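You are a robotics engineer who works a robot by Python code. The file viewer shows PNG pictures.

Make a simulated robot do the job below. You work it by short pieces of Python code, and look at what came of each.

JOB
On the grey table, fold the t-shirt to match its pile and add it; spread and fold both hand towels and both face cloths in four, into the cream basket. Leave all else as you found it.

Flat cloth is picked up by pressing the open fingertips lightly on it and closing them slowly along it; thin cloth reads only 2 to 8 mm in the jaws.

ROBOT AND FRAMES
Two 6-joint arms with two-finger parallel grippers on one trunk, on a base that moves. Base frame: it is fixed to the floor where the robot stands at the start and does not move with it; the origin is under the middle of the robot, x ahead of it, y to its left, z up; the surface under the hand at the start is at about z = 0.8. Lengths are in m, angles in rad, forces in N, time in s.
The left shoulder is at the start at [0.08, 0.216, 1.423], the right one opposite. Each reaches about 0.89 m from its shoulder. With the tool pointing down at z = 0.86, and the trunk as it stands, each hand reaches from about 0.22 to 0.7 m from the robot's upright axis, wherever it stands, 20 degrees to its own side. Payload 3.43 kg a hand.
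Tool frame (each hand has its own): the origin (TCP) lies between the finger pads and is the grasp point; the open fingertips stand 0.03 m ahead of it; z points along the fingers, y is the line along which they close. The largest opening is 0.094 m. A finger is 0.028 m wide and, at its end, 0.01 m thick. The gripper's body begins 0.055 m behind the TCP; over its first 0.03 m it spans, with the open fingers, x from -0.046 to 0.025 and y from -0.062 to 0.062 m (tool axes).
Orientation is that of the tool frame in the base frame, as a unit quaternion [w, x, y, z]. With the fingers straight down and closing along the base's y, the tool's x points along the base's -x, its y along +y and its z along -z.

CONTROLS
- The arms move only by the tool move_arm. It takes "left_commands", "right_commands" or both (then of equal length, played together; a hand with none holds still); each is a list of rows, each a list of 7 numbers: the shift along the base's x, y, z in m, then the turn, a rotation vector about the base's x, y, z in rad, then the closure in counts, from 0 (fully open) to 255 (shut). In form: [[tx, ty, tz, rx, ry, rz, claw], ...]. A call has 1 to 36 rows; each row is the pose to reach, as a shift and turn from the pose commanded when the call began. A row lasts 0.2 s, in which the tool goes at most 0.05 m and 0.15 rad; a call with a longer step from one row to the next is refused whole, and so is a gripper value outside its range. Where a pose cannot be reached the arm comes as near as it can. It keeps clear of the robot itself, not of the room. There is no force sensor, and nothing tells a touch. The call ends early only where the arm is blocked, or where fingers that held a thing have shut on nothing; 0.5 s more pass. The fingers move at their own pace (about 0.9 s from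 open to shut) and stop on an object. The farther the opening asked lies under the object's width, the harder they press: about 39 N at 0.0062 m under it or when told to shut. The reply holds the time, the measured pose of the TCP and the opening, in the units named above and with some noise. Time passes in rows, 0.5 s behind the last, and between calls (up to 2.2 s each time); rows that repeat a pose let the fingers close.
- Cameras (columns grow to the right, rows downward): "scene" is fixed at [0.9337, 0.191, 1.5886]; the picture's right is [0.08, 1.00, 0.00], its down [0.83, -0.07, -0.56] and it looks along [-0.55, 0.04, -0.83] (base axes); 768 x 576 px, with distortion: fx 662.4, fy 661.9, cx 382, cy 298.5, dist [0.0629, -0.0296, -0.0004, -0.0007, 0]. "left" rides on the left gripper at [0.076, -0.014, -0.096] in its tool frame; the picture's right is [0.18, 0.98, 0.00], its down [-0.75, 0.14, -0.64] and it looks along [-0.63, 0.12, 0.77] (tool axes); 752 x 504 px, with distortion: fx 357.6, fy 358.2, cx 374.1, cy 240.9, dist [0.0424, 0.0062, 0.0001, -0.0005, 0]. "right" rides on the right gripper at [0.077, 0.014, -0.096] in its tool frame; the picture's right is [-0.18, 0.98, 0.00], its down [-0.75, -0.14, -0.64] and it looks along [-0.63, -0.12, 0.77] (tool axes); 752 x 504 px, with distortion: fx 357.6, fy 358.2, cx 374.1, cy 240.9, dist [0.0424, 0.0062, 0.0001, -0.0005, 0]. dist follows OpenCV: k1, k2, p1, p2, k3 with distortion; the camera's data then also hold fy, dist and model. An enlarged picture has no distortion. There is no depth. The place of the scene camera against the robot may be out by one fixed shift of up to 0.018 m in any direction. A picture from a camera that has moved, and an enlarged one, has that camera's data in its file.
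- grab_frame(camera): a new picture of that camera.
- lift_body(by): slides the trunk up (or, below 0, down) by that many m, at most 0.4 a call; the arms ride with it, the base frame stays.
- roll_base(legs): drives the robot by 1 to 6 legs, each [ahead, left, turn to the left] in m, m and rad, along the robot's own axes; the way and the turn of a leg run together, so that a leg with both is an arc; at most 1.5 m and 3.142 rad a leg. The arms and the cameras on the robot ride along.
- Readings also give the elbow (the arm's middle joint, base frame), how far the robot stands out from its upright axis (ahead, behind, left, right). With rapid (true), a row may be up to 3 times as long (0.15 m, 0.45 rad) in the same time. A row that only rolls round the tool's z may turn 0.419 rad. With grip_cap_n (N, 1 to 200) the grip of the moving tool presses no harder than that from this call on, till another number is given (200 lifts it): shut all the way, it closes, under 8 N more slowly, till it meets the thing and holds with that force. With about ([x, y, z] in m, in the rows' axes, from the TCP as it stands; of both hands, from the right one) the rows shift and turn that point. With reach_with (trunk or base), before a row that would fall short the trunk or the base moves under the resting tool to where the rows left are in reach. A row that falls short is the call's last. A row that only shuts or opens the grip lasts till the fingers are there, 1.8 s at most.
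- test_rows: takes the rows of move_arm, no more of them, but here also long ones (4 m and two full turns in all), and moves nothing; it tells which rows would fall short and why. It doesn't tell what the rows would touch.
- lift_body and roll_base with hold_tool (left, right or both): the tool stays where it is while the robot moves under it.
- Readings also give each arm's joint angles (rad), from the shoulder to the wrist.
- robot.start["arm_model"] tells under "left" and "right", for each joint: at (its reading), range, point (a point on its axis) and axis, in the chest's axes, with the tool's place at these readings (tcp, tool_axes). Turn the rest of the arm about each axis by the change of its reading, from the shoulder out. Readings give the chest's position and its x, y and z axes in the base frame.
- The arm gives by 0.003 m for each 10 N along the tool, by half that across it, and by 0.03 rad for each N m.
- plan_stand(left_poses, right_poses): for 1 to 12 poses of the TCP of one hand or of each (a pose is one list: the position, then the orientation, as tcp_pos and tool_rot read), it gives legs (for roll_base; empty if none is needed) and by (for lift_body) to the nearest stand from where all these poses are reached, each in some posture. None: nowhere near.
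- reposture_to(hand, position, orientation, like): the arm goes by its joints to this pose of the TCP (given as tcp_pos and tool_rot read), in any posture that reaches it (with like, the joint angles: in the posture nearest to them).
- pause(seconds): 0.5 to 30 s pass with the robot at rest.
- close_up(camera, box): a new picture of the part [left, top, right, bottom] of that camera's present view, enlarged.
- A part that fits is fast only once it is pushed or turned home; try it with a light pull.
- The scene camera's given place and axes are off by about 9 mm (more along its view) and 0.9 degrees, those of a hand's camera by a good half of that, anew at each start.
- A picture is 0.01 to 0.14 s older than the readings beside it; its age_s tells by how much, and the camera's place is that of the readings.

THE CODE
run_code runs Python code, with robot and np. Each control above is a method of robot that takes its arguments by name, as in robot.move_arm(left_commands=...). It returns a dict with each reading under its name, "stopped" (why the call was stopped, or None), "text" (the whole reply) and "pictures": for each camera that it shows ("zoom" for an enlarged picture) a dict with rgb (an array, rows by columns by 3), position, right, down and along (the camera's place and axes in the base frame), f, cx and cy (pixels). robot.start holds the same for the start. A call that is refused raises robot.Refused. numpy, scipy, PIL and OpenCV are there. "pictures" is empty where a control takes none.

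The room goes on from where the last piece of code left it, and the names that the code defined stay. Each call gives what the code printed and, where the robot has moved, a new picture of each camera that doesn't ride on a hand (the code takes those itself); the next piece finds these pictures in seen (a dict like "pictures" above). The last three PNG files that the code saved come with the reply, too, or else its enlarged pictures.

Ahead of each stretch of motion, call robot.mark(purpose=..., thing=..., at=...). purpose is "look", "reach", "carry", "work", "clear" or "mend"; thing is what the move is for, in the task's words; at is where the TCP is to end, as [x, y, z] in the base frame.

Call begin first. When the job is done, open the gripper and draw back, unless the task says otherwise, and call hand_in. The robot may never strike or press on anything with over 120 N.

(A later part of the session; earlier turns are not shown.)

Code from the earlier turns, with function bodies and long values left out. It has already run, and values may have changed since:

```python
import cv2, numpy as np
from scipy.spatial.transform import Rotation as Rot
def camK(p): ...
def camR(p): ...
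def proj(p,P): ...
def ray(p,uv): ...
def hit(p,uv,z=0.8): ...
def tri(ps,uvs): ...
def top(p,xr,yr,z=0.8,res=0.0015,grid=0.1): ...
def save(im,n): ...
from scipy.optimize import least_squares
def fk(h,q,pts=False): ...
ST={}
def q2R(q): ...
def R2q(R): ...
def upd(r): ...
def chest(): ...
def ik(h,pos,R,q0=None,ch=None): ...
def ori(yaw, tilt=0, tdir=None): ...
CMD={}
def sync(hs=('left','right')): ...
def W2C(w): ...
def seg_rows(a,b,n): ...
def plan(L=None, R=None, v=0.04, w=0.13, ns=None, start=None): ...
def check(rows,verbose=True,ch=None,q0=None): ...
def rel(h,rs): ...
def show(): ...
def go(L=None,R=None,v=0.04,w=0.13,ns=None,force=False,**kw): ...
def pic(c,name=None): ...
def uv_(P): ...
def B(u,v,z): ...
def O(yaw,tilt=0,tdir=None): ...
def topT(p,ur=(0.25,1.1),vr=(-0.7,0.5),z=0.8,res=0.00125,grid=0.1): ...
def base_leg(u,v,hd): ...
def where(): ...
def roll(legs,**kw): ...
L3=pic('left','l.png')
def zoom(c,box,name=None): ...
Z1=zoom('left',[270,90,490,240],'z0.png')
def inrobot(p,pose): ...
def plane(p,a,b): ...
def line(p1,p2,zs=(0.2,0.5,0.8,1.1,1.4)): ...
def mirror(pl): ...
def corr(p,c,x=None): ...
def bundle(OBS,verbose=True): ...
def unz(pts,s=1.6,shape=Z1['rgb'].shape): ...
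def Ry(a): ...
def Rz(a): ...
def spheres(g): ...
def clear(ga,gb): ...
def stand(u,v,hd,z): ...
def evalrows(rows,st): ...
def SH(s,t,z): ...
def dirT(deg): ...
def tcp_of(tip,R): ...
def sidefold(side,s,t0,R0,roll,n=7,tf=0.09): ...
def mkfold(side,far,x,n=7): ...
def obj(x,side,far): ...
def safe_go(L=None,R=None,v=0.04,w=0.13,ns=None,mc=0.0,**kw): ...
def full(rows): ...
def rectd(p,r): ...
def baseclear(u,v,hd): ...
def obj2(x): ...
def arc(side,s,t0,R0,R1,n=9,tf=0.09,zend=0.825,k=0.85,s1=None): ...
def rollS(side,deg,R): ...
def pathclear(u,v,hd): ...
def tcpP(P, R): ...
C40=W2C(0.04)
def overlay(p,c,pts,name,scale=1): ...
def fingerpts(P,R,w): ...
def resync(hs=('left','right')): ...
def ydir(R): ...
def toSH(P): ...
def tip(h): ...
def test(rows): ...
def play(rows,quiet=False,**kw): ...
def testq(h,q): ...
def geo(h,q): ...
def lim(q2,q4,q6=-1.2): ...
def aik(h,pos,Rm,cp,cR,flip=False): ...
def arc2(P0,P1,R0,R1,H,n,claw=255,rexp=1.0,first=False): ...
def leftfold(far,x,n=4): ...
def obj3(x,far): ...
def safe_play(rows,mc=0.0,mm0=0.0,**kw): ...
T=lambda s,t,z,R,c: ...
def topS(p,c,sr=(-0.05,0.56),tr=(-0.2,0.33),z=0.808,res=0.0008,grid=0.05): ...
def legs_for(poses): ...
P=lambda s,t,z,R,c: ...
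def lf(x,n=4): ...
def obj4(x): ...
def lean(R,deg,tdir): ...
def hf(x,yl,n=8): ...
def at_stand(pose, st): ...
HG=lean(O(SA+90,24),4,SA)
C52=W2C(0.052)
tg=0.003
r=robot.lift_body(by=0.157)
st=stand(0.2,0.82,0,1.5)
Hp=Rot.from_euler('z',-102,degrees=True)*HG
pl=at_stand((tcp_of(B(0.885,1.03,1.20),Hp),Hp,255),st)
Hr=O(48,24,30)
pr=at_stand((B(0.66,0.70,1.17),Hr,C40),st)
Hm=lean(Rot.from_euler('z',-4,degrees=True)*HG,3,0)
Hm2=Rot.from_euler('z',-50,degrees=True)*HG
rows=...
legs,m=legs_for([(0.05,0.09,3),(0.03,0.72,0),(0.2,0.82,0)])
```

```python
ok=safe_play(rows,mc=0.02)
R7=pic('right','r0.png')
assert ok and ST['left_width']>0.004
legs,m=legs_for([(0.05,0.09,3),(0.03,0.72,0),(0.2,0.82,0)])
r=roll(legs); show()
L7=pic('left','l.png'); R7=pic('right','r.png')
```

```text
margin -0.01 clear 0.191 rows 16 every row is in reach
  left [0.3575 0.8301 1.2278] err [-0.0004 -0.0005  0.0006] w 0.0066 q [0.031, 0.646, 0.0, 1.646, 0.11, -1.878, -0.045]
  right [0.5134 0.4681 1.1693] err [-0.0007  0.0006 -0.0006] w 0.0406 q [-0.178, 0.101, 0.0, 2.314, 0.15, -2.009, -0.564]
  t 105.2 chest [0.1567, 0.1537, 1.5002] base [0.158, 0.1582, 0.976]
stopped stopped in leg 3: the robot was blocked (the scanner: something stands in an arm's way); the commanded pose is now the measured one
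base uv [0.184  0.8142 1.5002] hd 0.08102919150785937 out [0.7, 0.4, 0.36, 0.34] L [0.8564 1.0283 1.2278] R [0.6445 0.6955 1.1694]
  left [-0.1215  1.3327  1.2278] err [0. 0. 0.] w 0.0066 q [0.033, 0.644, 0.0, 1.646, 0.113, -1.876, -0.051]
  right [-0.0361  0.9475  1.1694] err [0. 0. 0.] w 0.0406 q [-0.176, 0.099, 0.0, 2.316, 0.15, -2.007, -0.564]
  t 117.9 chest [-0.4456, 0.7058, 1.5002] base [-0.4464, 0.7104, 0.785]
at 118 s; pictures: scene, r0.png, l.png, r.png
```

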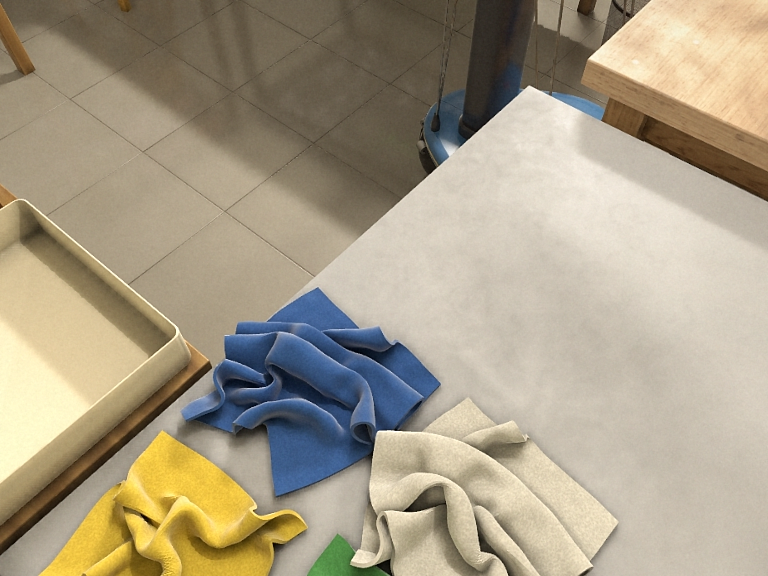

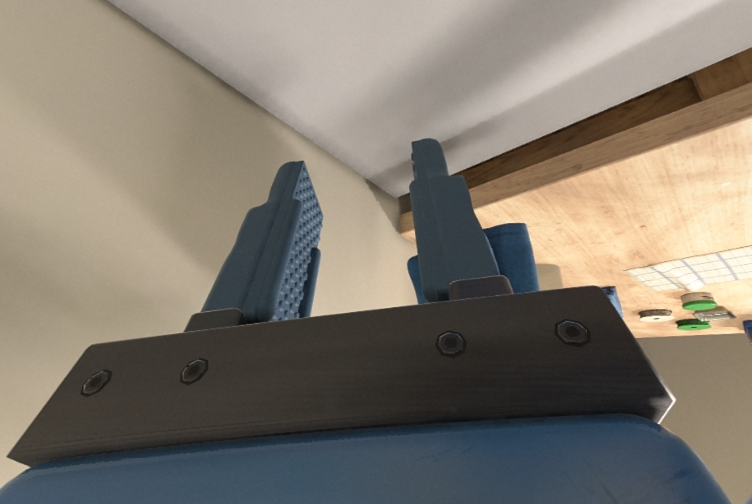

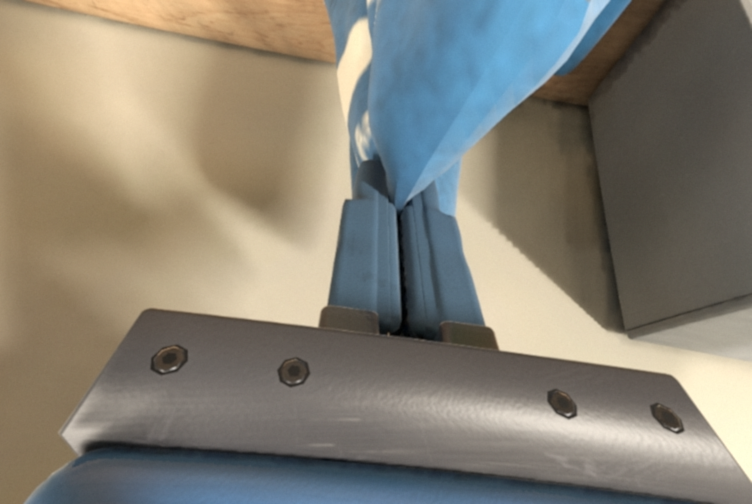

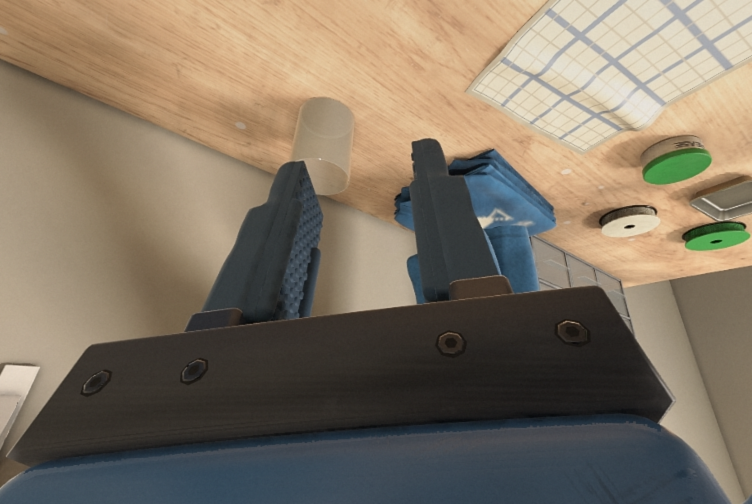

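```python
Zr=zoom('right',[380,130,600,278],'z1.png')
Lc=corr(L7,'left'); Rc=corr(R7,'right')
print('cab rear bottom',uv_(hit(Lc,[(588,106),(665,0),(335,62)],0.882)))
v=ray(Lc,[(625,332),(751,293)]); o=Lc['position']
ou=uv_(o)[0]; vu=uv_(v); print('cab top',[ou+d*(1.255-ou[1])/d[1] for d in vu])
print('cup',uv_(hit(Rc,[(326,117)],0.882)),uv_(hit(corr(L3,'left'),[(195,30)],0.882)))
print('packet edge', uv_(hit(Lc,[(568,76),(625,0)],0.92)))
```

```text
cab rear bottom [[1.0664 1.2618 0.882 ]
 [0.9427 1.256  0.882 ]
 [1.0613 0.934  0.882 ]]
cab top [array([1.057 , 1.255 , 1.1752]), array([0.9494, 1.255 , 1.1742])]
cup [[0.8903 0.7814 0.882 ]] [[0.8897 0.7831 0.882 ]]
packet edge [[1.0036 1.1979 0.92  ]
 [0.9277 1.2032 0.92  ]]
at 118 s; pictures: z1.png
```

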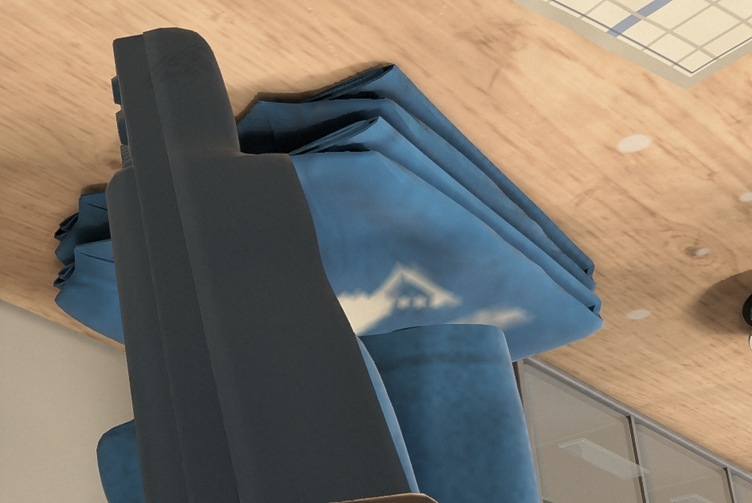

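```python
Zrc=corr(Zr,'right'); Zc=corr(Z1,'left')
for nme,a_,b_ in(('bottom hem',(392,65),(512,738)),('top hem',(378,117),(545,652)),('top shoulder',(372,152),(555,590)),('low shoulder',(385,100),(530,682)),('fold near',(602,325),(140,200)),('tail',(403,266),(480,340)),('tail2',(460,303),(375,260)),('spot',(634,144),(97,527)),('spot',(638,315),(62,187))):
    X,e=tri([Zrc,Zc],[a_,unz([b_])[0]]); print(nme,uv_(X)[0],np.round(e[0],4))
for z in(0.885,0.9,0.915,0.93): print(z,uv_(hit(Zrc,[(392,65),(378,117),(372,152),(602,325),(56,237),(56,283),(593,272)],z))[:,:2].round(3).tolist())
v=ray(Zrc,[(500,328),(370,336),(100,440)]); ou=uv_(Zrc['position'])[0]
for vv in(1.0,1.03,1.06): print(vv,[ (ou+d*(vv-ou[1])/d[1]).round(3) for d in uv_(v)])
def aim(h,target,pos,px=(376,125),R0=None):
    # tool orientation (no roll about the view) that puts target at pixel px of that hand's camera
    p=pic(h); Rt=q2R(ST[h+'_tool_rot']); cpos=Rt.inv().apply(np.array(p['position'])-ST[h+'_tcp_pos']); d=Rt.inv().apply(ray(p,[px])[0])
    def f(x):
        R=O(x[0],x[1]); c=np.array(pos)+R.apply(cpos); t=np.array(target)-c; return R.apply(d)-t/np.linalg.norm(t)
    s=least_squares(f,[40,20]); return O(*s.x),s.x
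for pos in(B(0.66,0.78,1.10),B(0.62,0.80,1.08),B(0.66,0.74,1.12)):
    R_,x=aim('right',B(0.9,1.07,0.97),pos); rows=plan(R=[(pos,R_,C40)]); print(x,evalrows(full(rows),chest()),test(rows))
```

```text
bottom hem [0.7897 0.9969 0.8822] 0.0003
top hem [0.7988 0.9969 0.9036] 0.0003
top shoulder [0.8073 1.0031 0.9134] 0.0005
low shoulder [0.7943 0.9965 0.8975] 0.0004
fold near [0.8179 1.1984 0.921 ] 0.0007
tail [0.8529 1.0839 0.9175] 0.0005
tail2 [0.8539 1.1313 0.919 ] 0.0001
spot [0.7544 1.1222 0.8817] 0.0001
spot [0.8329 1.2736 0.882 ] 0.0003
0.885 [[0.788, 0.994], [0.813, 1.018], [0.831, 1.037], [0.85, 1.265], [0.983, 0.975], [1.021, 1.006], [0.822, 1.207]]
0.9 [[0.778, 0.978], [0.802, 1.001], [0.819, 1.019], [0.837, 1.238], [0.965, 0.96], [1.0, 0.989], [0.811, 1.182]]
0.915 [[0.768, 0.963], [0.79, 0.984], [0.807, 1.001], [0.824, 1.21], [0.946, 0.945], [0.98, 0.973], [0.799, 1.157]]
0.93 [[0.757, 0.947], [0.779, 0.967], [0.795, 0.984], [0.811, 1.182], [0.927, 0.93], [0.959, 0.957], [0.787, 1.132]]
1.0 [array([0.761, 1.   , 1.017]), array([0.815, 1.   , 0.999]), array([0.974, 1.   , 0.996])]
1.03 [array([0.778, 1.03 , 0.999]), array([0.836, 1.03 , 0.98 ]), array([1.009, 1.03 , 0.976])]
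1.06 [array([0.795, 1.06 , 0.982]), array([0.857, 1.06 , 0.962]), array([1.044, 1.06 , 0.957])]
[53.3492 54.05  ] (np.float64(0.1305888919581899), np.float64(0.22211799480593777)) every row is in reach
[46.8806 57.2434] (np.float64(0.1305888919581899), np.float64(0.1971509632000015)) every row is in reach
[57.0398 52.5051] (np.float64(0.11972106093434132), np.float64(0.25361423706786096)) every row is in reach
at 118 s; pictures: scene
```

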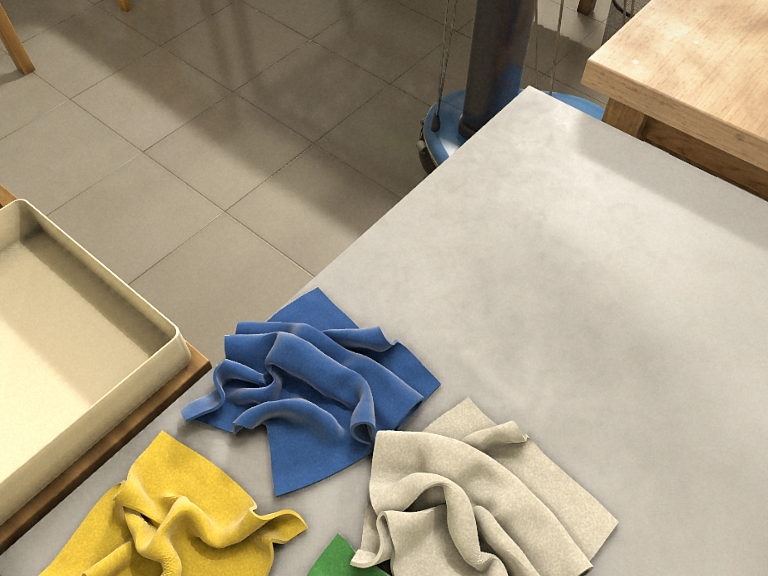

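```python
resync()
Hp=Rot.from_euler('z',-101.5,degrees=True)*HG
PB=lambda u,v,z,R,c:(tcpP(B(u,v,z),R),R,c)
pos=B(0.66,0.76,1.11); R_,x=aim('right',B(0.9,1.08,0.97),pos)
robot.mark(purpose='carry',thing='folded t-shirt onto its pile',at=list(PB(0.916,1.164,0.93,Hp,0)[0]))
safe_go(L=[PB(0.895,0.965,1.175,Hp,255),PB(0.899,0.955,1.15,Hp,255)],R=[(pos,R_,W2C(0.07)),None],v=0.025,w=0.14,mc=0.03)
R7=pic('right'); Zr=zoom('right',[220,0,540,260],'z1.png'); L7=pic('left','l.png')
```

```text
margin 0.13 clear 0.211 rows 7 every row is in reach
STOPPED stopped in row 5 (left hand): the arm was blocked; the commanded pose is now the measured one ['stopped in row 5 (left hand): the arm was blocked; the commanded pose is now the measured one']
  left [-0.0951  1.3145  1.2061] err [0. 0. 0.] w 0.0066 q [-0.033, 0.623, 0.0, 1.609, 0.082, -1.813, 0.002]
  right [-0.0589  0.9871  1.13  ] err [0. 0. 0.] w 0.0702 q [-0.105, -0.052, 0.0, 2.208, 0.492, -1.573, -0.67]
  t 120.2 chest [-0.4446, 0.7077, 1.5001] base [-0.4465, 0.7106, 0.787]
at 121 s; pictures: scene, z1.png, l.png
```

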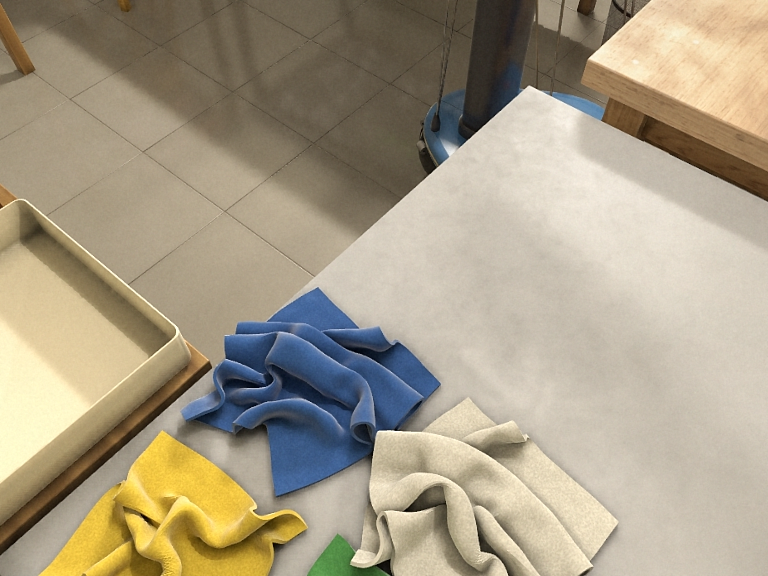

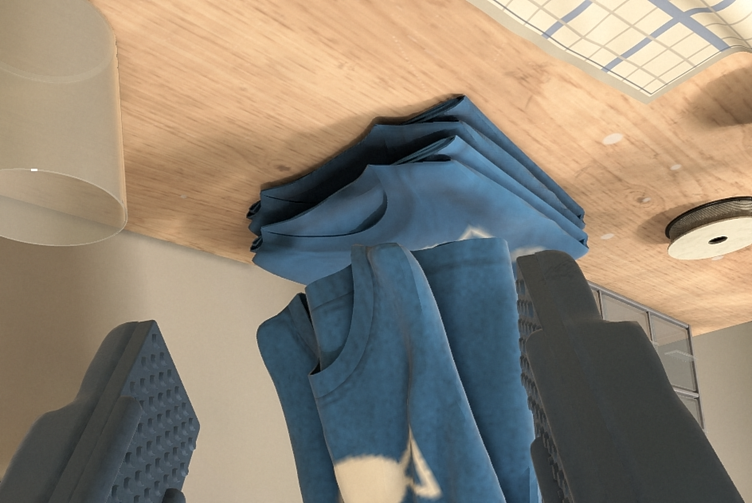

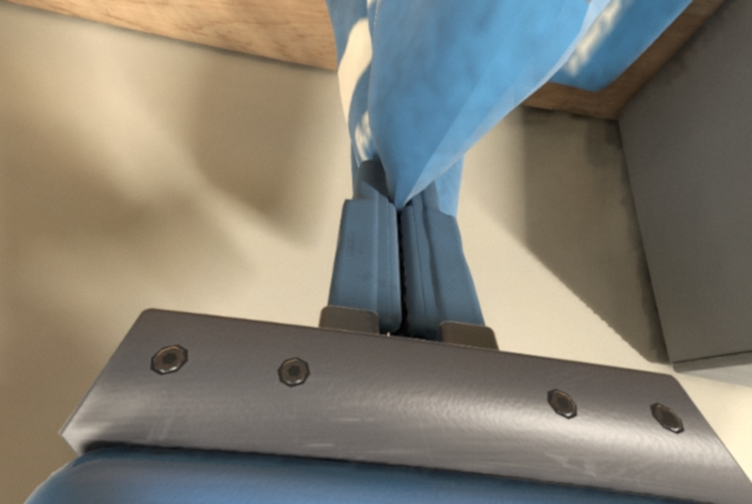

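```python
print(play.r['text']); print(uv_(ST['left_tcp_pos']),uv_(ST['left_elbow']))
g=aik('left',CMD['left'][0],CMD['left'][1].as_matrix(),*chest())[2]; print(uv_(np.array(g[:4])))
save(R7['rgb'][::-1,::-1].copy(),'r.png')
Zr=zoom('right',[0,250,260,504]); save(Zr['rgb'][::-1,::-1].copy(),'z1.png')
Zr=zoom('left',[560,250,752,504]); save(Zr['rgb'][::-1,::-1].copy(),'z2.png')
```

```text
t: 120.2
left_tcp_pos: [-0.0951, 1.3145, 1.2061]
left_tool_rot: [0.206, -0.345, 0.915, 0.042]
left_width: 0.0066
left_joint angles: [-0.033, 0.623, 0.0, 1.609, 0.082, -1.813, 0.002]
left_elbow: [-0.366, 1.081, 1.228]
right_tcp_pos: [-0.0589, 0.9871, 1.13]
right_tool_rot: [-0.251, 0.705, -0.609, -0.264]
right_width: 0.0702
right_joint angles: [-0.105, -0.052, 0.0, 2.208, 0.492, -1.573, -0.67]
right_elbow: [-0.225, 0.626, 1.136]
left joints allow a turn about the tool's z of: [2.967, -2.967]
right joints allow a turn about the tool's z of: [3.665, -2.269]
trunk travel left (down, up): [-0.832, 0.008]
robot x, y, heading: [-0.4465, 0.7106, 0.787]
stands out: [0.7, 0.4, 0.36, 0.34]
chest position: [-0.4446, 0.7077, 1.5001]
chest axes: [[0.7047, 0.7096, -0.001], [-0.7096, 0.7047, 0.0001], [0.0007, 0.0007, 1.0]]
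stopped in row 5 (left hand): the arm was blocked; the commanded pose is now the measured one
[[0.8622 0.9967 1.2061]] [[0.5056 1.0232 1.228 ]]
[[0.265  1.0307 1.5   ]
 [0.5067 1.0235 1.2276]
 [0.7802 1.0154 1.393 ]
 [0.8622 0.9967 1.2061]]
at 123 s; pictures: r.png, z1.png, z2.png
```

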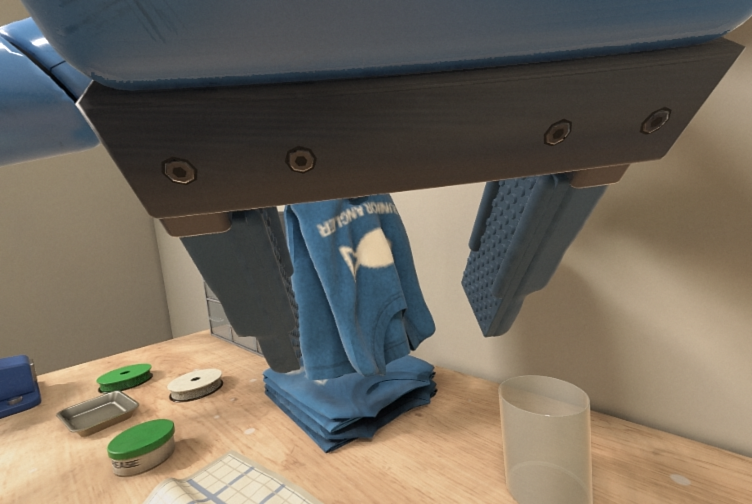

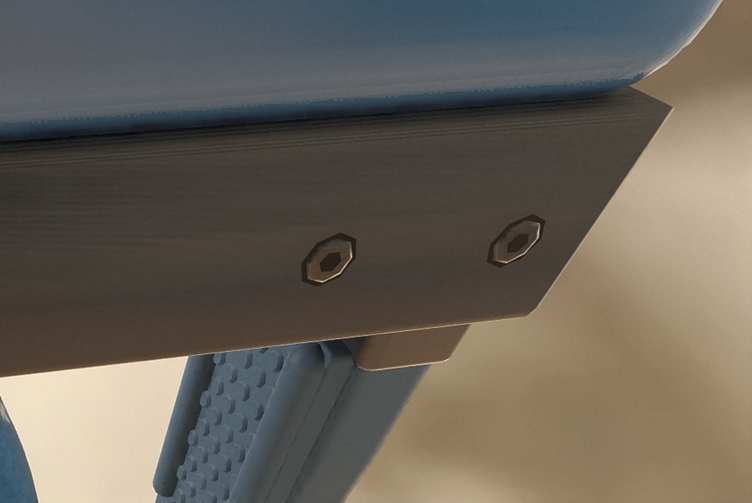

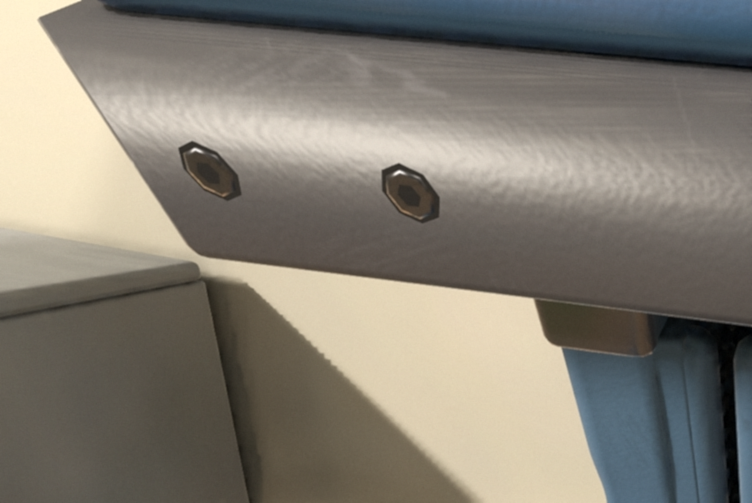

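```python
for pos in(B(0.66,0.72,1.13),B(0.68,0.68,1.12),B(0.66,0.64,1.12)):
    R_,x=aim('right',B(0.85,0.98,1.33),pos,px=(376,140)); rows=plan(R=[(pos,R_,0)],w=0.145); print(x,evalrows(full(rows),chest()),test(rows), aik('right',pos,R_.as_matrix(),*chest())[0].round(2), uv_(np.array(aik('right',pos,R_.as_matrix(),*chest())[2][1:3])).round(2).tolist())
```

```text
[ 57.6227 102.4079] (np.float64(0.19411530273516409), np.float64(0.23727291711243972)) every row is in reach [ 0.17 -0.17  0.    1.7   1.82 -1.19 -1.71] [[0.24, 0.6, 1.14], [0.55, 0.55, 1.09]]
[ 64.292  101.6376] (np.float64(0.19411530273516409), np.float64(0.24396940929481367)) every row is in reach [ 0.3  -0.03  0.    1.53  1.79 -1.44 -1.67] [[0.29, 0.59, 1.14], [0.59, 0.5, 1.08]]
[64.6111 98.26  ] (np.float64(0.19411530273516409), np.float64(0.2506240093326785)) every row is in reach [ 0.44 -0.04  0.    1.58  1.72 -1.57 -1.6 ] [[0.29, 0.59, 1.14], [0.57, 0.46, 1.09]]
at 123 s; pictures: scene
```

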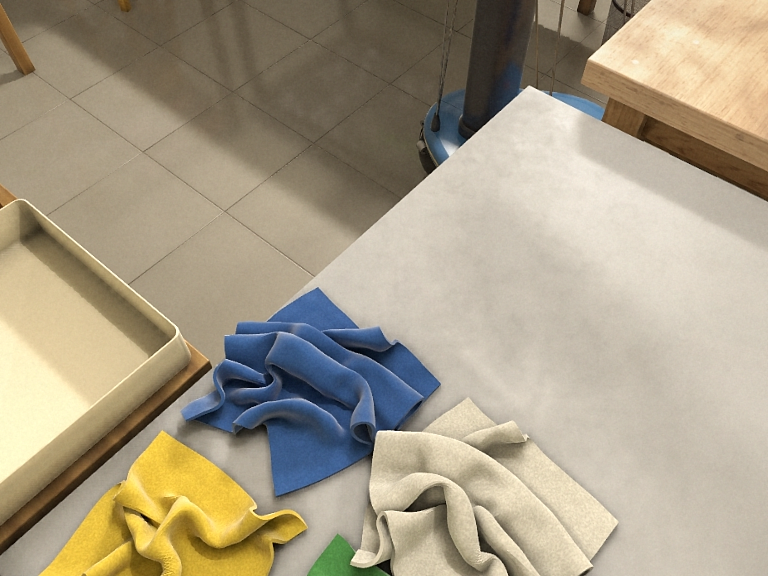

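```python
pos=B(0.655,0.73,1.13); R_,x=aim('right',B(0.85,0.98,1.31),pos,px=(376,150))
robot.mark(purpose='look',thing='what blocked the left arm above the pile',at=list(pos))
safe_go(R=[(pos,R_,0)],w=0.145,mc=0.03)
R11=pic('right'); save(cv2.resize(R11['rgb'][::-1,::-1],None,fx=1.5,fy=1.5,interpolation=cv2.INTER_CUBIC),'r.png')
```

```text
margin 0.19 clear 0.236 rows 7 every row is in reach
  left [-0.096   1.3139  1.2065] err [-0.0009 -0.0006  0.0004] w 0.0066 q [-0.033, 0.623, 0.0, 1.611, 0.082, -1.813, 0.002]
  right [-0.0536  0.9784  1.1308] err [-0.0006 -0.0009  0.0008] w 0.094 q [0.141, -0.211, 0.0, 1.784, 1.731, -1.122, -1.639]
  t 125.8 chest [-0.4453, 0.7072, 1.5001] base [-0.4466, 0.7106, 0.787]
at 126 s; pictures: scene, r.png
```

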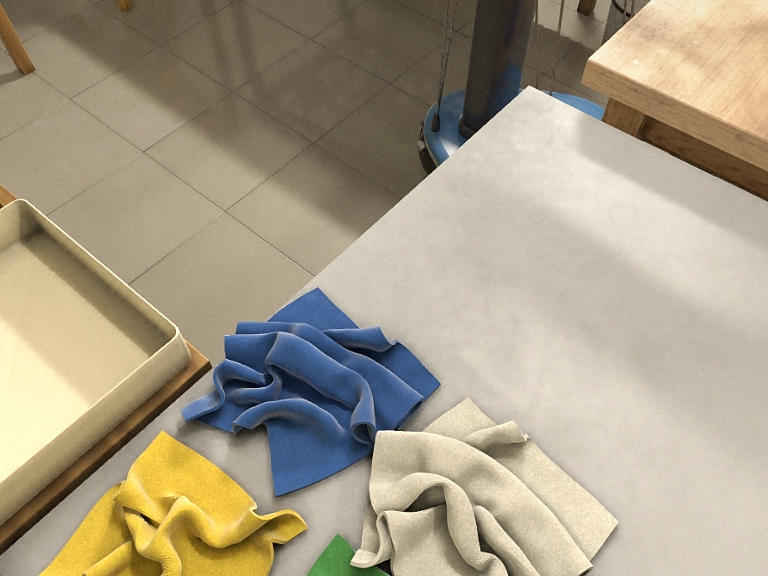

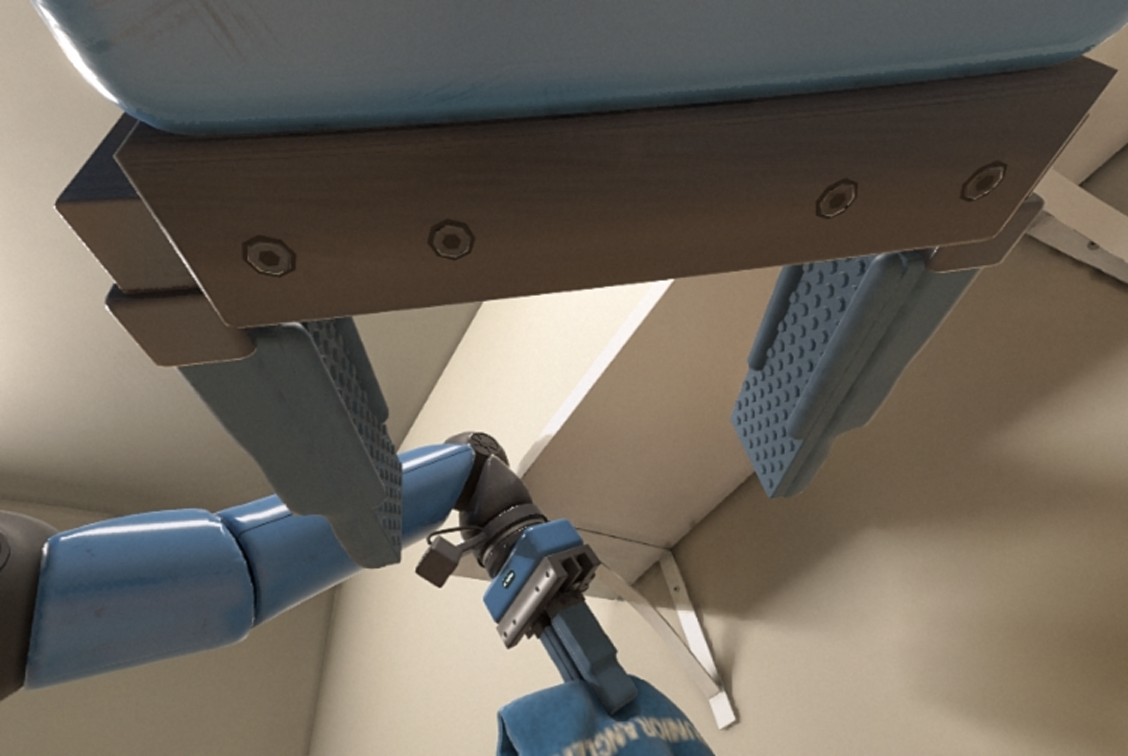

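```python
Rc=corr(R11,'right'); uf=lambda pts:[(751-x/1.5,503-y/1.5) for x,y in pts]
ou=uv_(Rc['position'])[0]
def onplane(pts,ax,val): return np.array([ou+d*(val-ou[ax])/d[ax] for d in uv_(ray(Rc,uf(pts)))])
W_=onplane([(672,548),(753,477),(725,725),(668,556),(1127,275),(1030,228)],0,1.062); print(W_)
zs=W_[:2,2].mean(); print('front edge',onplane([(520,478),(672,283),(580,528),(600,565)],2,zs))
print('bracket',onplane([(600,565),(660,620),(715,692)],1,W_[3,1]))
Zr=zoom('right',[250,0,480,230]); save(Zr['rgb'][::-1,::-1].copy(),'z1.png')
```

```text
[[1.062  1.0455 1.383 ]
 [1.062  0.9063 1.3814]
 [1.062  1.0627 1.2   ]
 [1.062  1.0557 1.3784]
 [1.062  0.5969 1.3098]
 [1.062  0.5967 1.3868]]
front edge [[0.8238 0.9978 1.3822]
 [0.8236 0.7636 1.3822]
 [0.927  1.0471 1.3822]
 [0.9925 1.1019 1.3822]]
bracket [[0.95   1.0557 1.3462]
 [1.0132 1.0557 1.2931]
 [1.0567 1.0557 1.2259]]
at 126 s; pictures: z1.png
```

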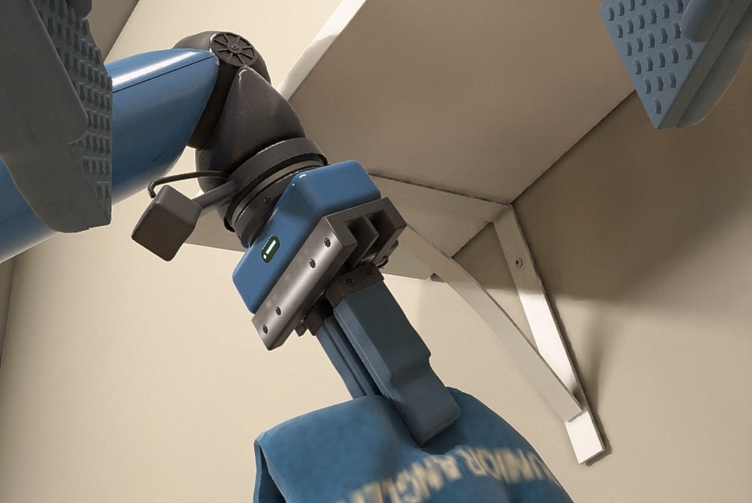

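```python
resync()
def shelfclear(rows,h='left'):
    m=9
    for r in rows[h]:
        S=spheres(aik(h,r[0],r[1].as_matrix(),*chest())[2]); U=uv_(S[:,:3])
        for box in[(0.822,1.06,0.4,1.3,1.378,1.41),(0.89,1.06,1.252,1.7,0.88,1.18),(0.93,1.06,1.04,1.08,1.3,1.4),(1.0,1.06,1.04,1.08,1.19,1.4)]:
            lo=np.array(box[0::2]);hi=np.array(box[1::2]); d=np.linalg.norm(np.maximum(np.maximum(lo-U,U-hi),0),axis=1)-S[:,3]; m=min(m,d.min())
    return m
H6=lean(Hp,7,0)
pos=B(0.66,0.76,1.11); R_,x=aim('right',B(0.9,1.08,0.96),pos,px=(376,140))
rows=plan(L=[PB(0.878,0.975,1.165,H6,255),PB(0.891,0.955,1.143,H6,255)],R=[(pos,R_,0),None],v=0.015,w=0.145)
print([round(shelfclear({'left':[r]}),3) for r in rows['left']])
robot.mark(purpose='carry',thing='folded t-shirt onto its pile',at=list(PB(0.916,1.164,0.93,Hp,0)[0]))
safe_play(rows,mc=0.03)
R7=pic('right'); Zr=zoom('right',[220,20,540,280]); save(Zr['rgb'][::-1,::-1].copy(),'z1.png'); L7=pic('left','l.png')
```

```text
[np.float64(-0.001), np.float64(0.003), np.float64(0.006), np.float64(0.01), np.float64(0.013), np.float64(0.017), np.float64(0.013), np.float64(0.011), np.float64(0.01)]
margin 0.21 clear 0.203 rows 9 every row is in reach
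  left [-0.0583  1.2962  1.1757] err [-0.0002 -0.0003  0.0003] w 0.0066 q [-0.108, 0.553, 0.0, 1.588, 0.044, -1.595, 0.051]
  right [-0.0703  1.0036  1.1106] err [ 0.0004 -0.0005  0.0006] w 0.094 q [-0.098, -0.077, 0.0, 2.112, 0.628, -1.433, -0.773]
  t 128.3 chest [-0.4453, 0.7072, 1.5001] base [-0.4466, 0.7105, 0.787]
at 129 s; pictures: scene, z1.png, l.png
```

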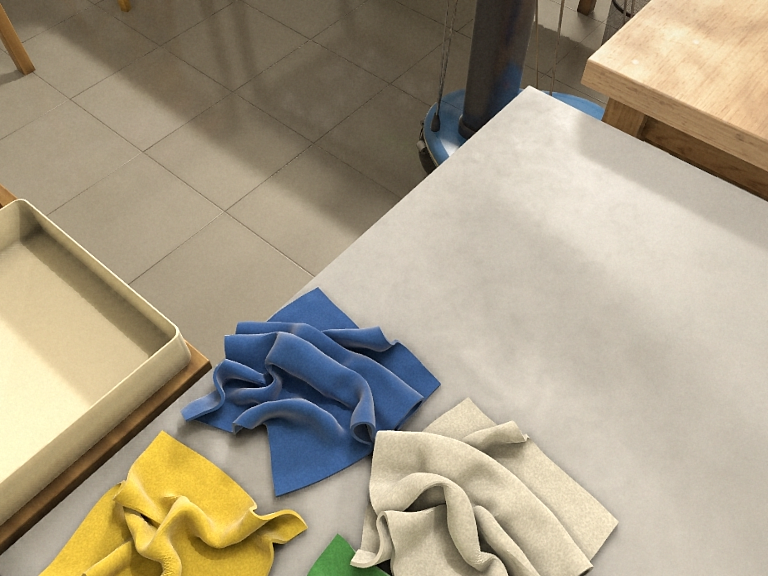

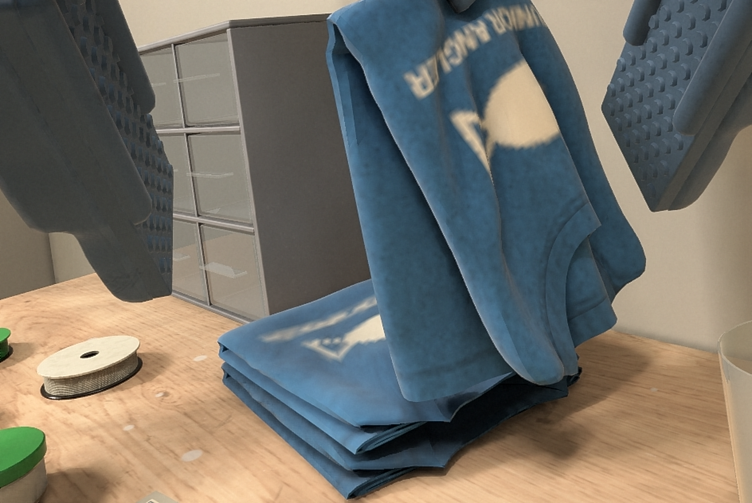

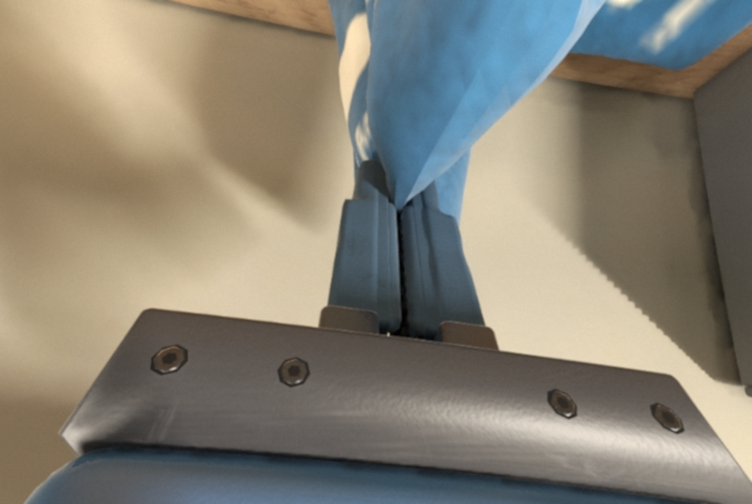

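```python
Zrc=corr(Zr,'right'); ou=uv_(Zrc['position'])[0]
uf=lambda pts:[(751-x,502-y) for x,y in pts]
pts=[(405,402),(550,384),(578,372),(615,325),(645,268),(330,18),(600,228)]
for z in(0.925,0.94,0.955): print(z,onplane(pts[:5],2,z)[:,:2].round(3).tolist() if False else np.array([ou+d*(z-ou[2])/d[2] for d in uv_(ray(Zrc,uf(pts[:5])))])[:,:2].round(3).tolist())
for vv in(0.92,0.95,0.98,1.0): print(vv,np.array([ou+d*(vv-ou[1])/d[1] for d in uv_(ray(Zrc,uf(pts)))])[:,[0,2]].round(3).tolist())
```

```text
0.925 [[0.829, 0.982], [0.891, 0.926], [0.912, 0.921], [0.982, 0.94], [1.094, 0.98]]
0.94 [[0.809, 0.958], [0.867, 0.906], [0.886, 0.902], [0.95, 0.918], [1.054, 0.956]]
0.955 [[0.79, 0.933], [0.843, 0.886], [0.86, 0.882], [0.919, 0.897], [1.015, 0.932]]
0.92 [[0.779, 0.963], [0.883, 0.93], [0.91, 0.926], [0.953, 0.939], [0.995, 0.962], [0.767, 1.143], [0.95, 1.001]]
0.95 [[0.803, 0.945], [0.92, 0.907], [0.949, 0.903], [0.997, 0.918], [1.044, 0.944], [0.789, 1.145], [0.994, 0.987]]
0.98 [[0.827, 0.926], [0.956, 0.885], [0.988, 0.88], [1.041, 0.896], [1.094, 0.925], [0.811, 1.148], [1.038, 0.973]]
1.0 [[0.843, 0.914], [0.98, 0.87], [1.014, 0.865], [1.071, 0.882], [1.127, 0.913], [0.826, 1.15], [1.068, 0.963]]
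at 129 s; pictures: none, as the robot has not moved
```

```python
Hk=lambda a:lean(Hp,a,0)
Lw=[PB(0.884,0.985,1.142,Hk(4),255),PB(0.884,1.012,1.125,Hk(1),255),PB(0.889,1.042,1.10,Hp,255),PB(0.896,1.077,1.062,Hp,255),PB(0.904,1.112,1.018,Hp,255),PB(0.911,1.142,0.975,Hp,255),PB(0.914,1.158,0.95,Hp,255)]
rows=plan(L=Lw,v=0.02); print([round(shelfclear({'left':[r]}),3) for r in rows['left']])
assert shelfclear(rows)>0.006
safe_play(rows,mc=0.03)
R7=pic('right'); Zr=zoom('right',[260,20,540,240]); save(Zr['rgb'][::-1,::-1].copy(),'z1.png'); L7=pic('left','l.png')
```

```text
[np.float64(0.008), np.float64(0.005), np.float64(0.003), np.float64(0.003), np.float64(0.009), np.float64(0.018), np.float64(0.028), np.float64(0.04), np.float64(0.052), np.float64(0.066), np.float64(0.075), np.float64(0.063), np.float64(0.052), np.float64(0.042), np.float64(0.032), np.float64(0.024), np.float64(0.016)]
Traceback (most recent call last):
  File "code74", line 5, in <module>
    assert shelfclear(rows)>0.006
           ^^^^^^^^^^^^^^^^^^^^^^
AssertionError
at 129 s; pictures: none, as the robot has not moved
```

```python
Lw=[PB(0.882,0.985,1.141,Hk(6),255),PB(0.880,1.012,1.122,Hk(3),255),PB(0.886,1.042,1.098,Hk(1),255),PB(0.895,1.077,1.062,Hp,255),PB(0.904,1.112,1.018,Hp,255),PB(0.911,1.142,0.975,Hp,255),PB(0.914,1.158,0.95,Hp,255)]
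rows=plan(L=Lw,v=0.02); print([float(round(shelfclear({'left':[r]}),3)) for r in rows['left']])
assert shelfclear(rows)>0.009
safe_play(rows,mc=0.03)
R7=pic('right'); Zr=zoom('right',[260,20,540,240]); save(Zr['rgb'][::-1,::-1].copy(),'z1.png'); L7=pic('left','l.png')
```

```text
[0.013, 0.015, 0.015, 0.016, 0.019, 0.024, 0.032, 0.042, 0.052, 0.066, 0.075, 0.063, 0.052, 0.042, 0.032, 0.024, 0.016]
margin 0.31 clear 0.212 rows 17 every row is in reach
  left [-0.1824  1.458   0.9827] err [ 0.0006 -0.0006  0.0001] w 0.0066 q [0.257, 0.717, 0.0, 0.712, 0.225, -1.061, -0.396]
  right [-0.0707  1.0038  1.1104] err [ 0.     -0.0003  0.0004] w 0.094 q [-0.098, -0.077, 0.0, 2.112, 0.628, -1.431, -0.773]
  t 134.0 chest [-0.4456, 0.7071, 1.5001] base [-0.4466, 0.7106, 0.787]
at 135 s; pictures: scene, z1.png, l.png
```

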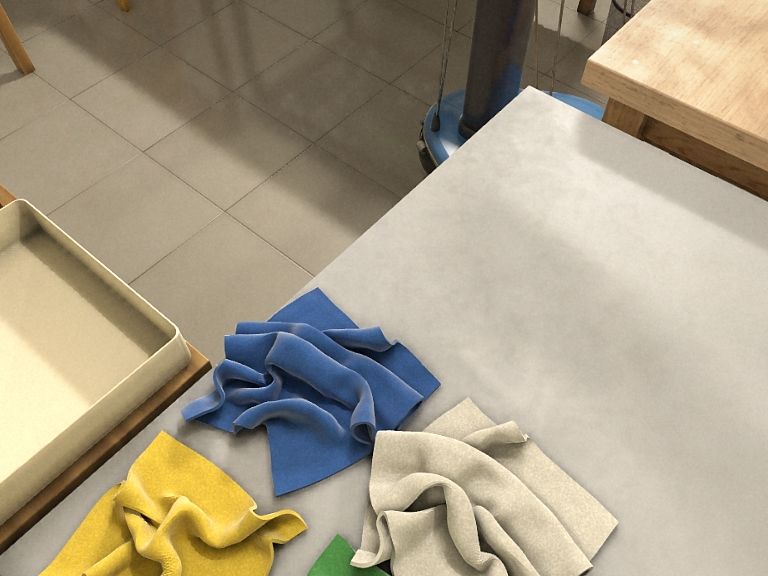

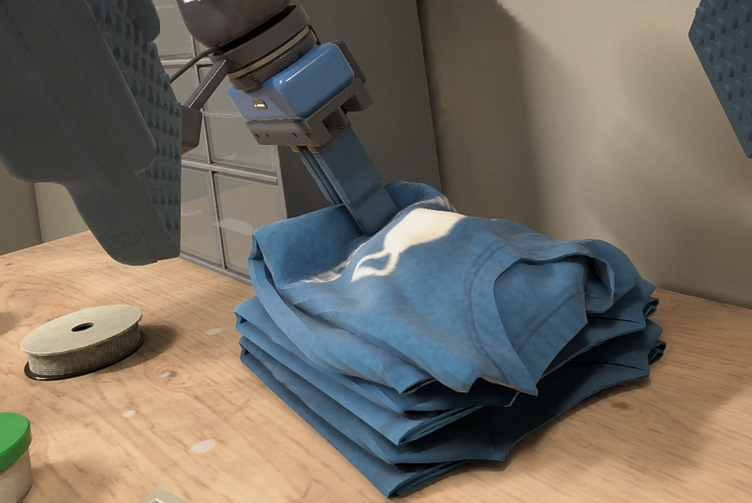

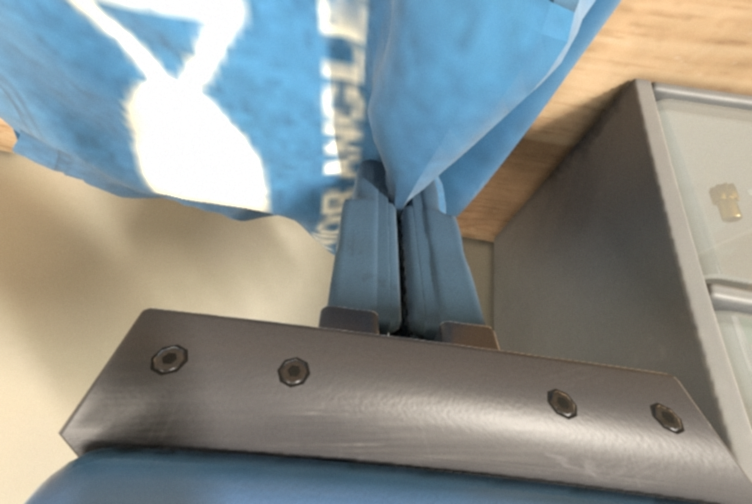

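```python
C45=W2C(0.04); Hq=lean(Hp,6,90)
Lw=[PB(0.915,1.166,0.934,Hp,255),PB(0.915,1.176,0.936,lean(Hp,3,90),C45),PB(0.905,1.18,0.98,Hq,C45),PB(0.82,1.12,1.06,lean(Hp,4,0),C45)]
rows=plan(L=Lw,v=[0.01,0.01,0.018,0.035],ns=[0,4,0,0]); print([float(round(shelfclear({'left':[r]}),3)) for r in rows['left']])
assert shelfclear(rows)>0.002
robot.mark(purpose='clear',thing='t-shirt on its pile',at=list(Lw[-1][0]))
safe_play(rows,mc=0.03)
R7=pic('right'); Zr=zoom('right',[280,20,520,200]); save(Zr['rgb'][::-1,::-1].copy(),'z1.png'); L7=pic('left','l.png')
```

```text
[0.012, 0.008, 0.007, 0.006, 0.005, 0.004, 0.005, 0.007, 0.01, 0.034, 0.059, 0.085, 0.106]
margin 0.15 clear 0.291 rows 13 every row is in reach
  left [-0.2232  1.3633  1.0926] err [ 0.0008 -0.0007  0.0001] w 0.0398 q [0.239, 0.346, 0.0, 1.665, 0.206, -1.56, -0.264]
  right [-0.0706  1.0038  1.1105] err [ 0.0001 -0.0003  0.0005] w 0.094 q [-0.098, -0.077, 0.0, 2.112, 0.628, -1.431, -0.773]
  t 138.0 chest [-0.4455, 0.707, 1.5001] base [-0.4466, 0.7105, 0.787]
at 138 s; pictures: scene, z1.png, l.png
```

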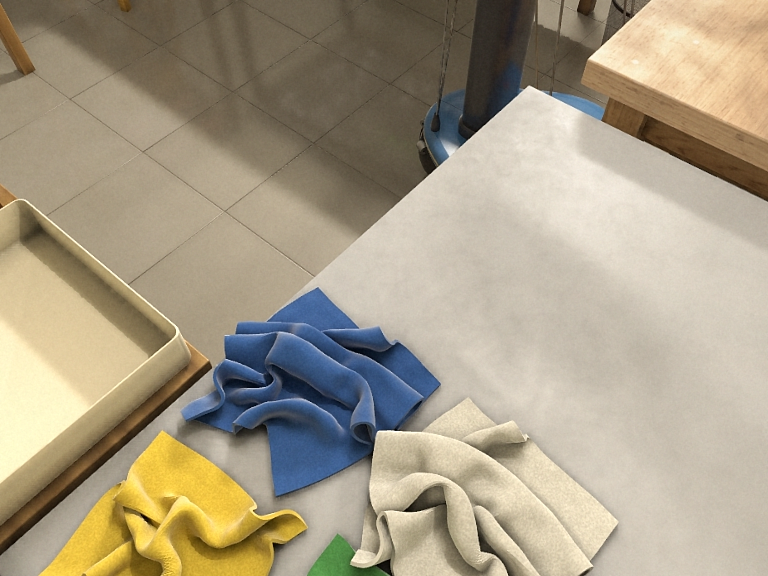

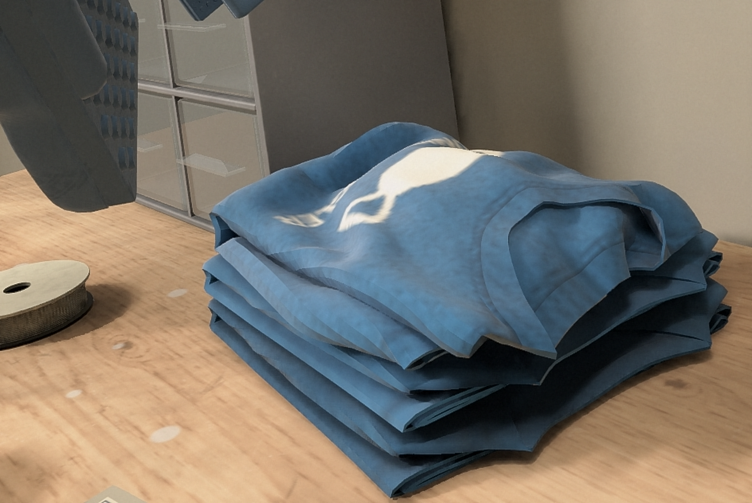

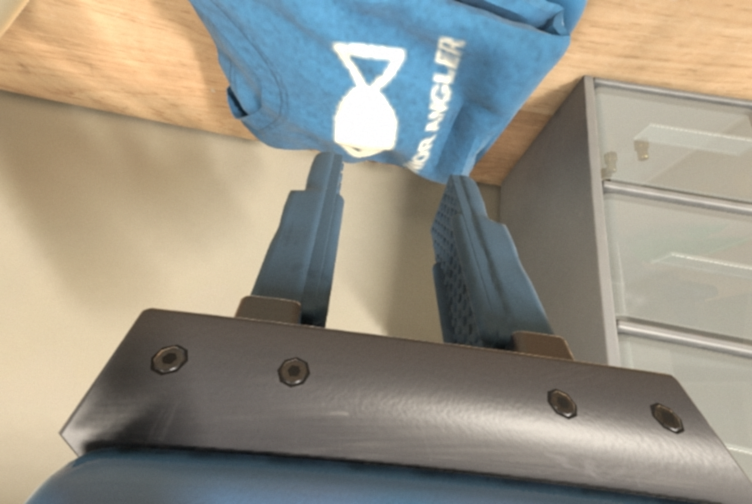

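```python
Zl=zoom('left',[170,0,600,200],'z2.png')
Zrc=corr(Zr,'right'); Lc=corr(L7,'left')
uf=lambda pts:[(751-x,502-y) for x,y in pts]
for nme,a_,b_ in(('tailL',(385,215),(335,43)),('tailR',(340,228),(404,49)),('tailroot',(395,190),(368,86)),('neck',(540,203),(252,82)),('collartip far',(630,277),(222,64)),('fold corner',(212,215),(571,38)),('R',(275,218),(460,39))):
    X,e=tri([Zrc,Lc],[uf([a_])[0],b_]); print(nme,uv_(X)[0],np.round(e[0],4))
save(np.hstack([topT(Lc,(0.75,1.08),(0.9,1.28),z=0.95,res=0.0007,grid=0.05),topT(Zrc,(0.75,1.08),(0.9,1.28),z=0.95,res=0.0007,grid=0.05)]),'t1.png')
```

```text
tailL [0.8532 1.0712 0.9549] 0.004
tailR [0.8557 1.1133 0.9422] 0.0015
tailroot [0.8777 1.0934 0.9567] 0.003
neck [0.8969 1.0095 0.9559] 0.0048
collartip far [0.9133 0.9736 0.9254] 0.0024
fold corner [0.8312 1.2045 0.9419] 0.0007
R [0.8373 1.1443 0.9486] 0.0008
at 138 s; pictures: z2.png, t1.png
```

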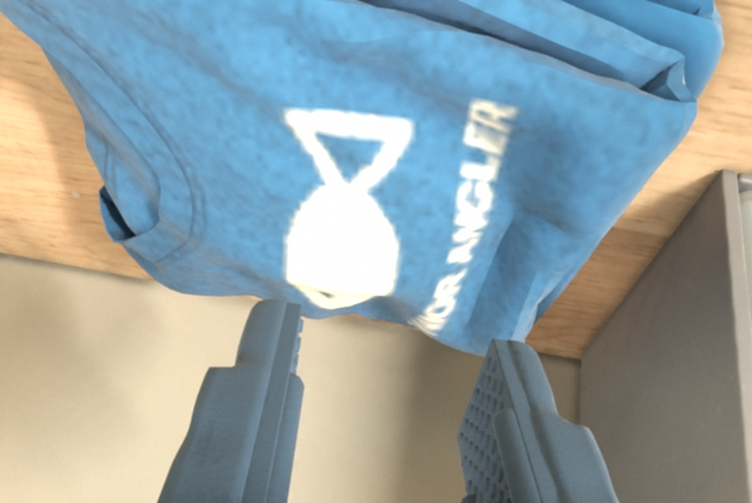

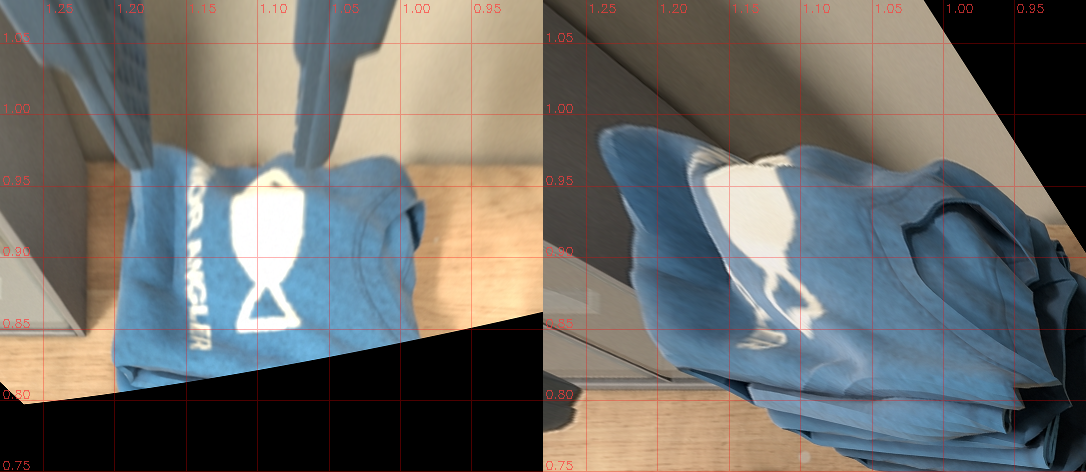

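```python
Hs=O(-4,26); C70=W2C(0.07)
Lw=[PB(0.90,1.065,0.99,Hs,C70),PB(0.915,1.06,0.96,Hs,C70),PB(0.922,1.06,0.934,Hs,C70),PB(0.936,1.06,0.934,Hs,C70),PB(0.92,1.06,0.99,Hs,C70),PB(0.80,1.05,1.08,O(-6,22),C40)]
rows=plan(L=Lw,v=[0.035,0.02,0.01,0.008,0.025,0.04]); print(shelfclear(rows))
robot.mark(purpose='work',thing='t-shirt, pat flat on its pile',at=list(Lw[3][0]))
safe_play(rows,mc=0.03)
R7=pic('right'); Zr=zoom('right',[280,20,520,200]); save(Zr['rgb'][::-1,::-1].copy(),'z1.png'); L7=pic('left','l.png')
```

```text
0.08254870961725329
margin 0.24 clear 0.224 rows 18 every row is in reach
  left [-0.1846  1.3003  1.1121] err [ 0.0009 -0.0008 -0.0006] w 0.0398 q [0.058, 0.342, 0.0, 1.766, 0.063, -1.723, -0.145]
  right [-0.0706  1.0038  1.1105] err [ 0.0001 -0.0003  0.0005] w 0.094 q [-0.098, -0.077, 0.0, 2.112, 0.628, -1.431, -0.773]
  t 142.2 chest [-0.4455, 0.707, 1.5001] base [-0.4466, 0.7105, 0.787]
at 142 s; pictures: scene, z1.png, l.png
```

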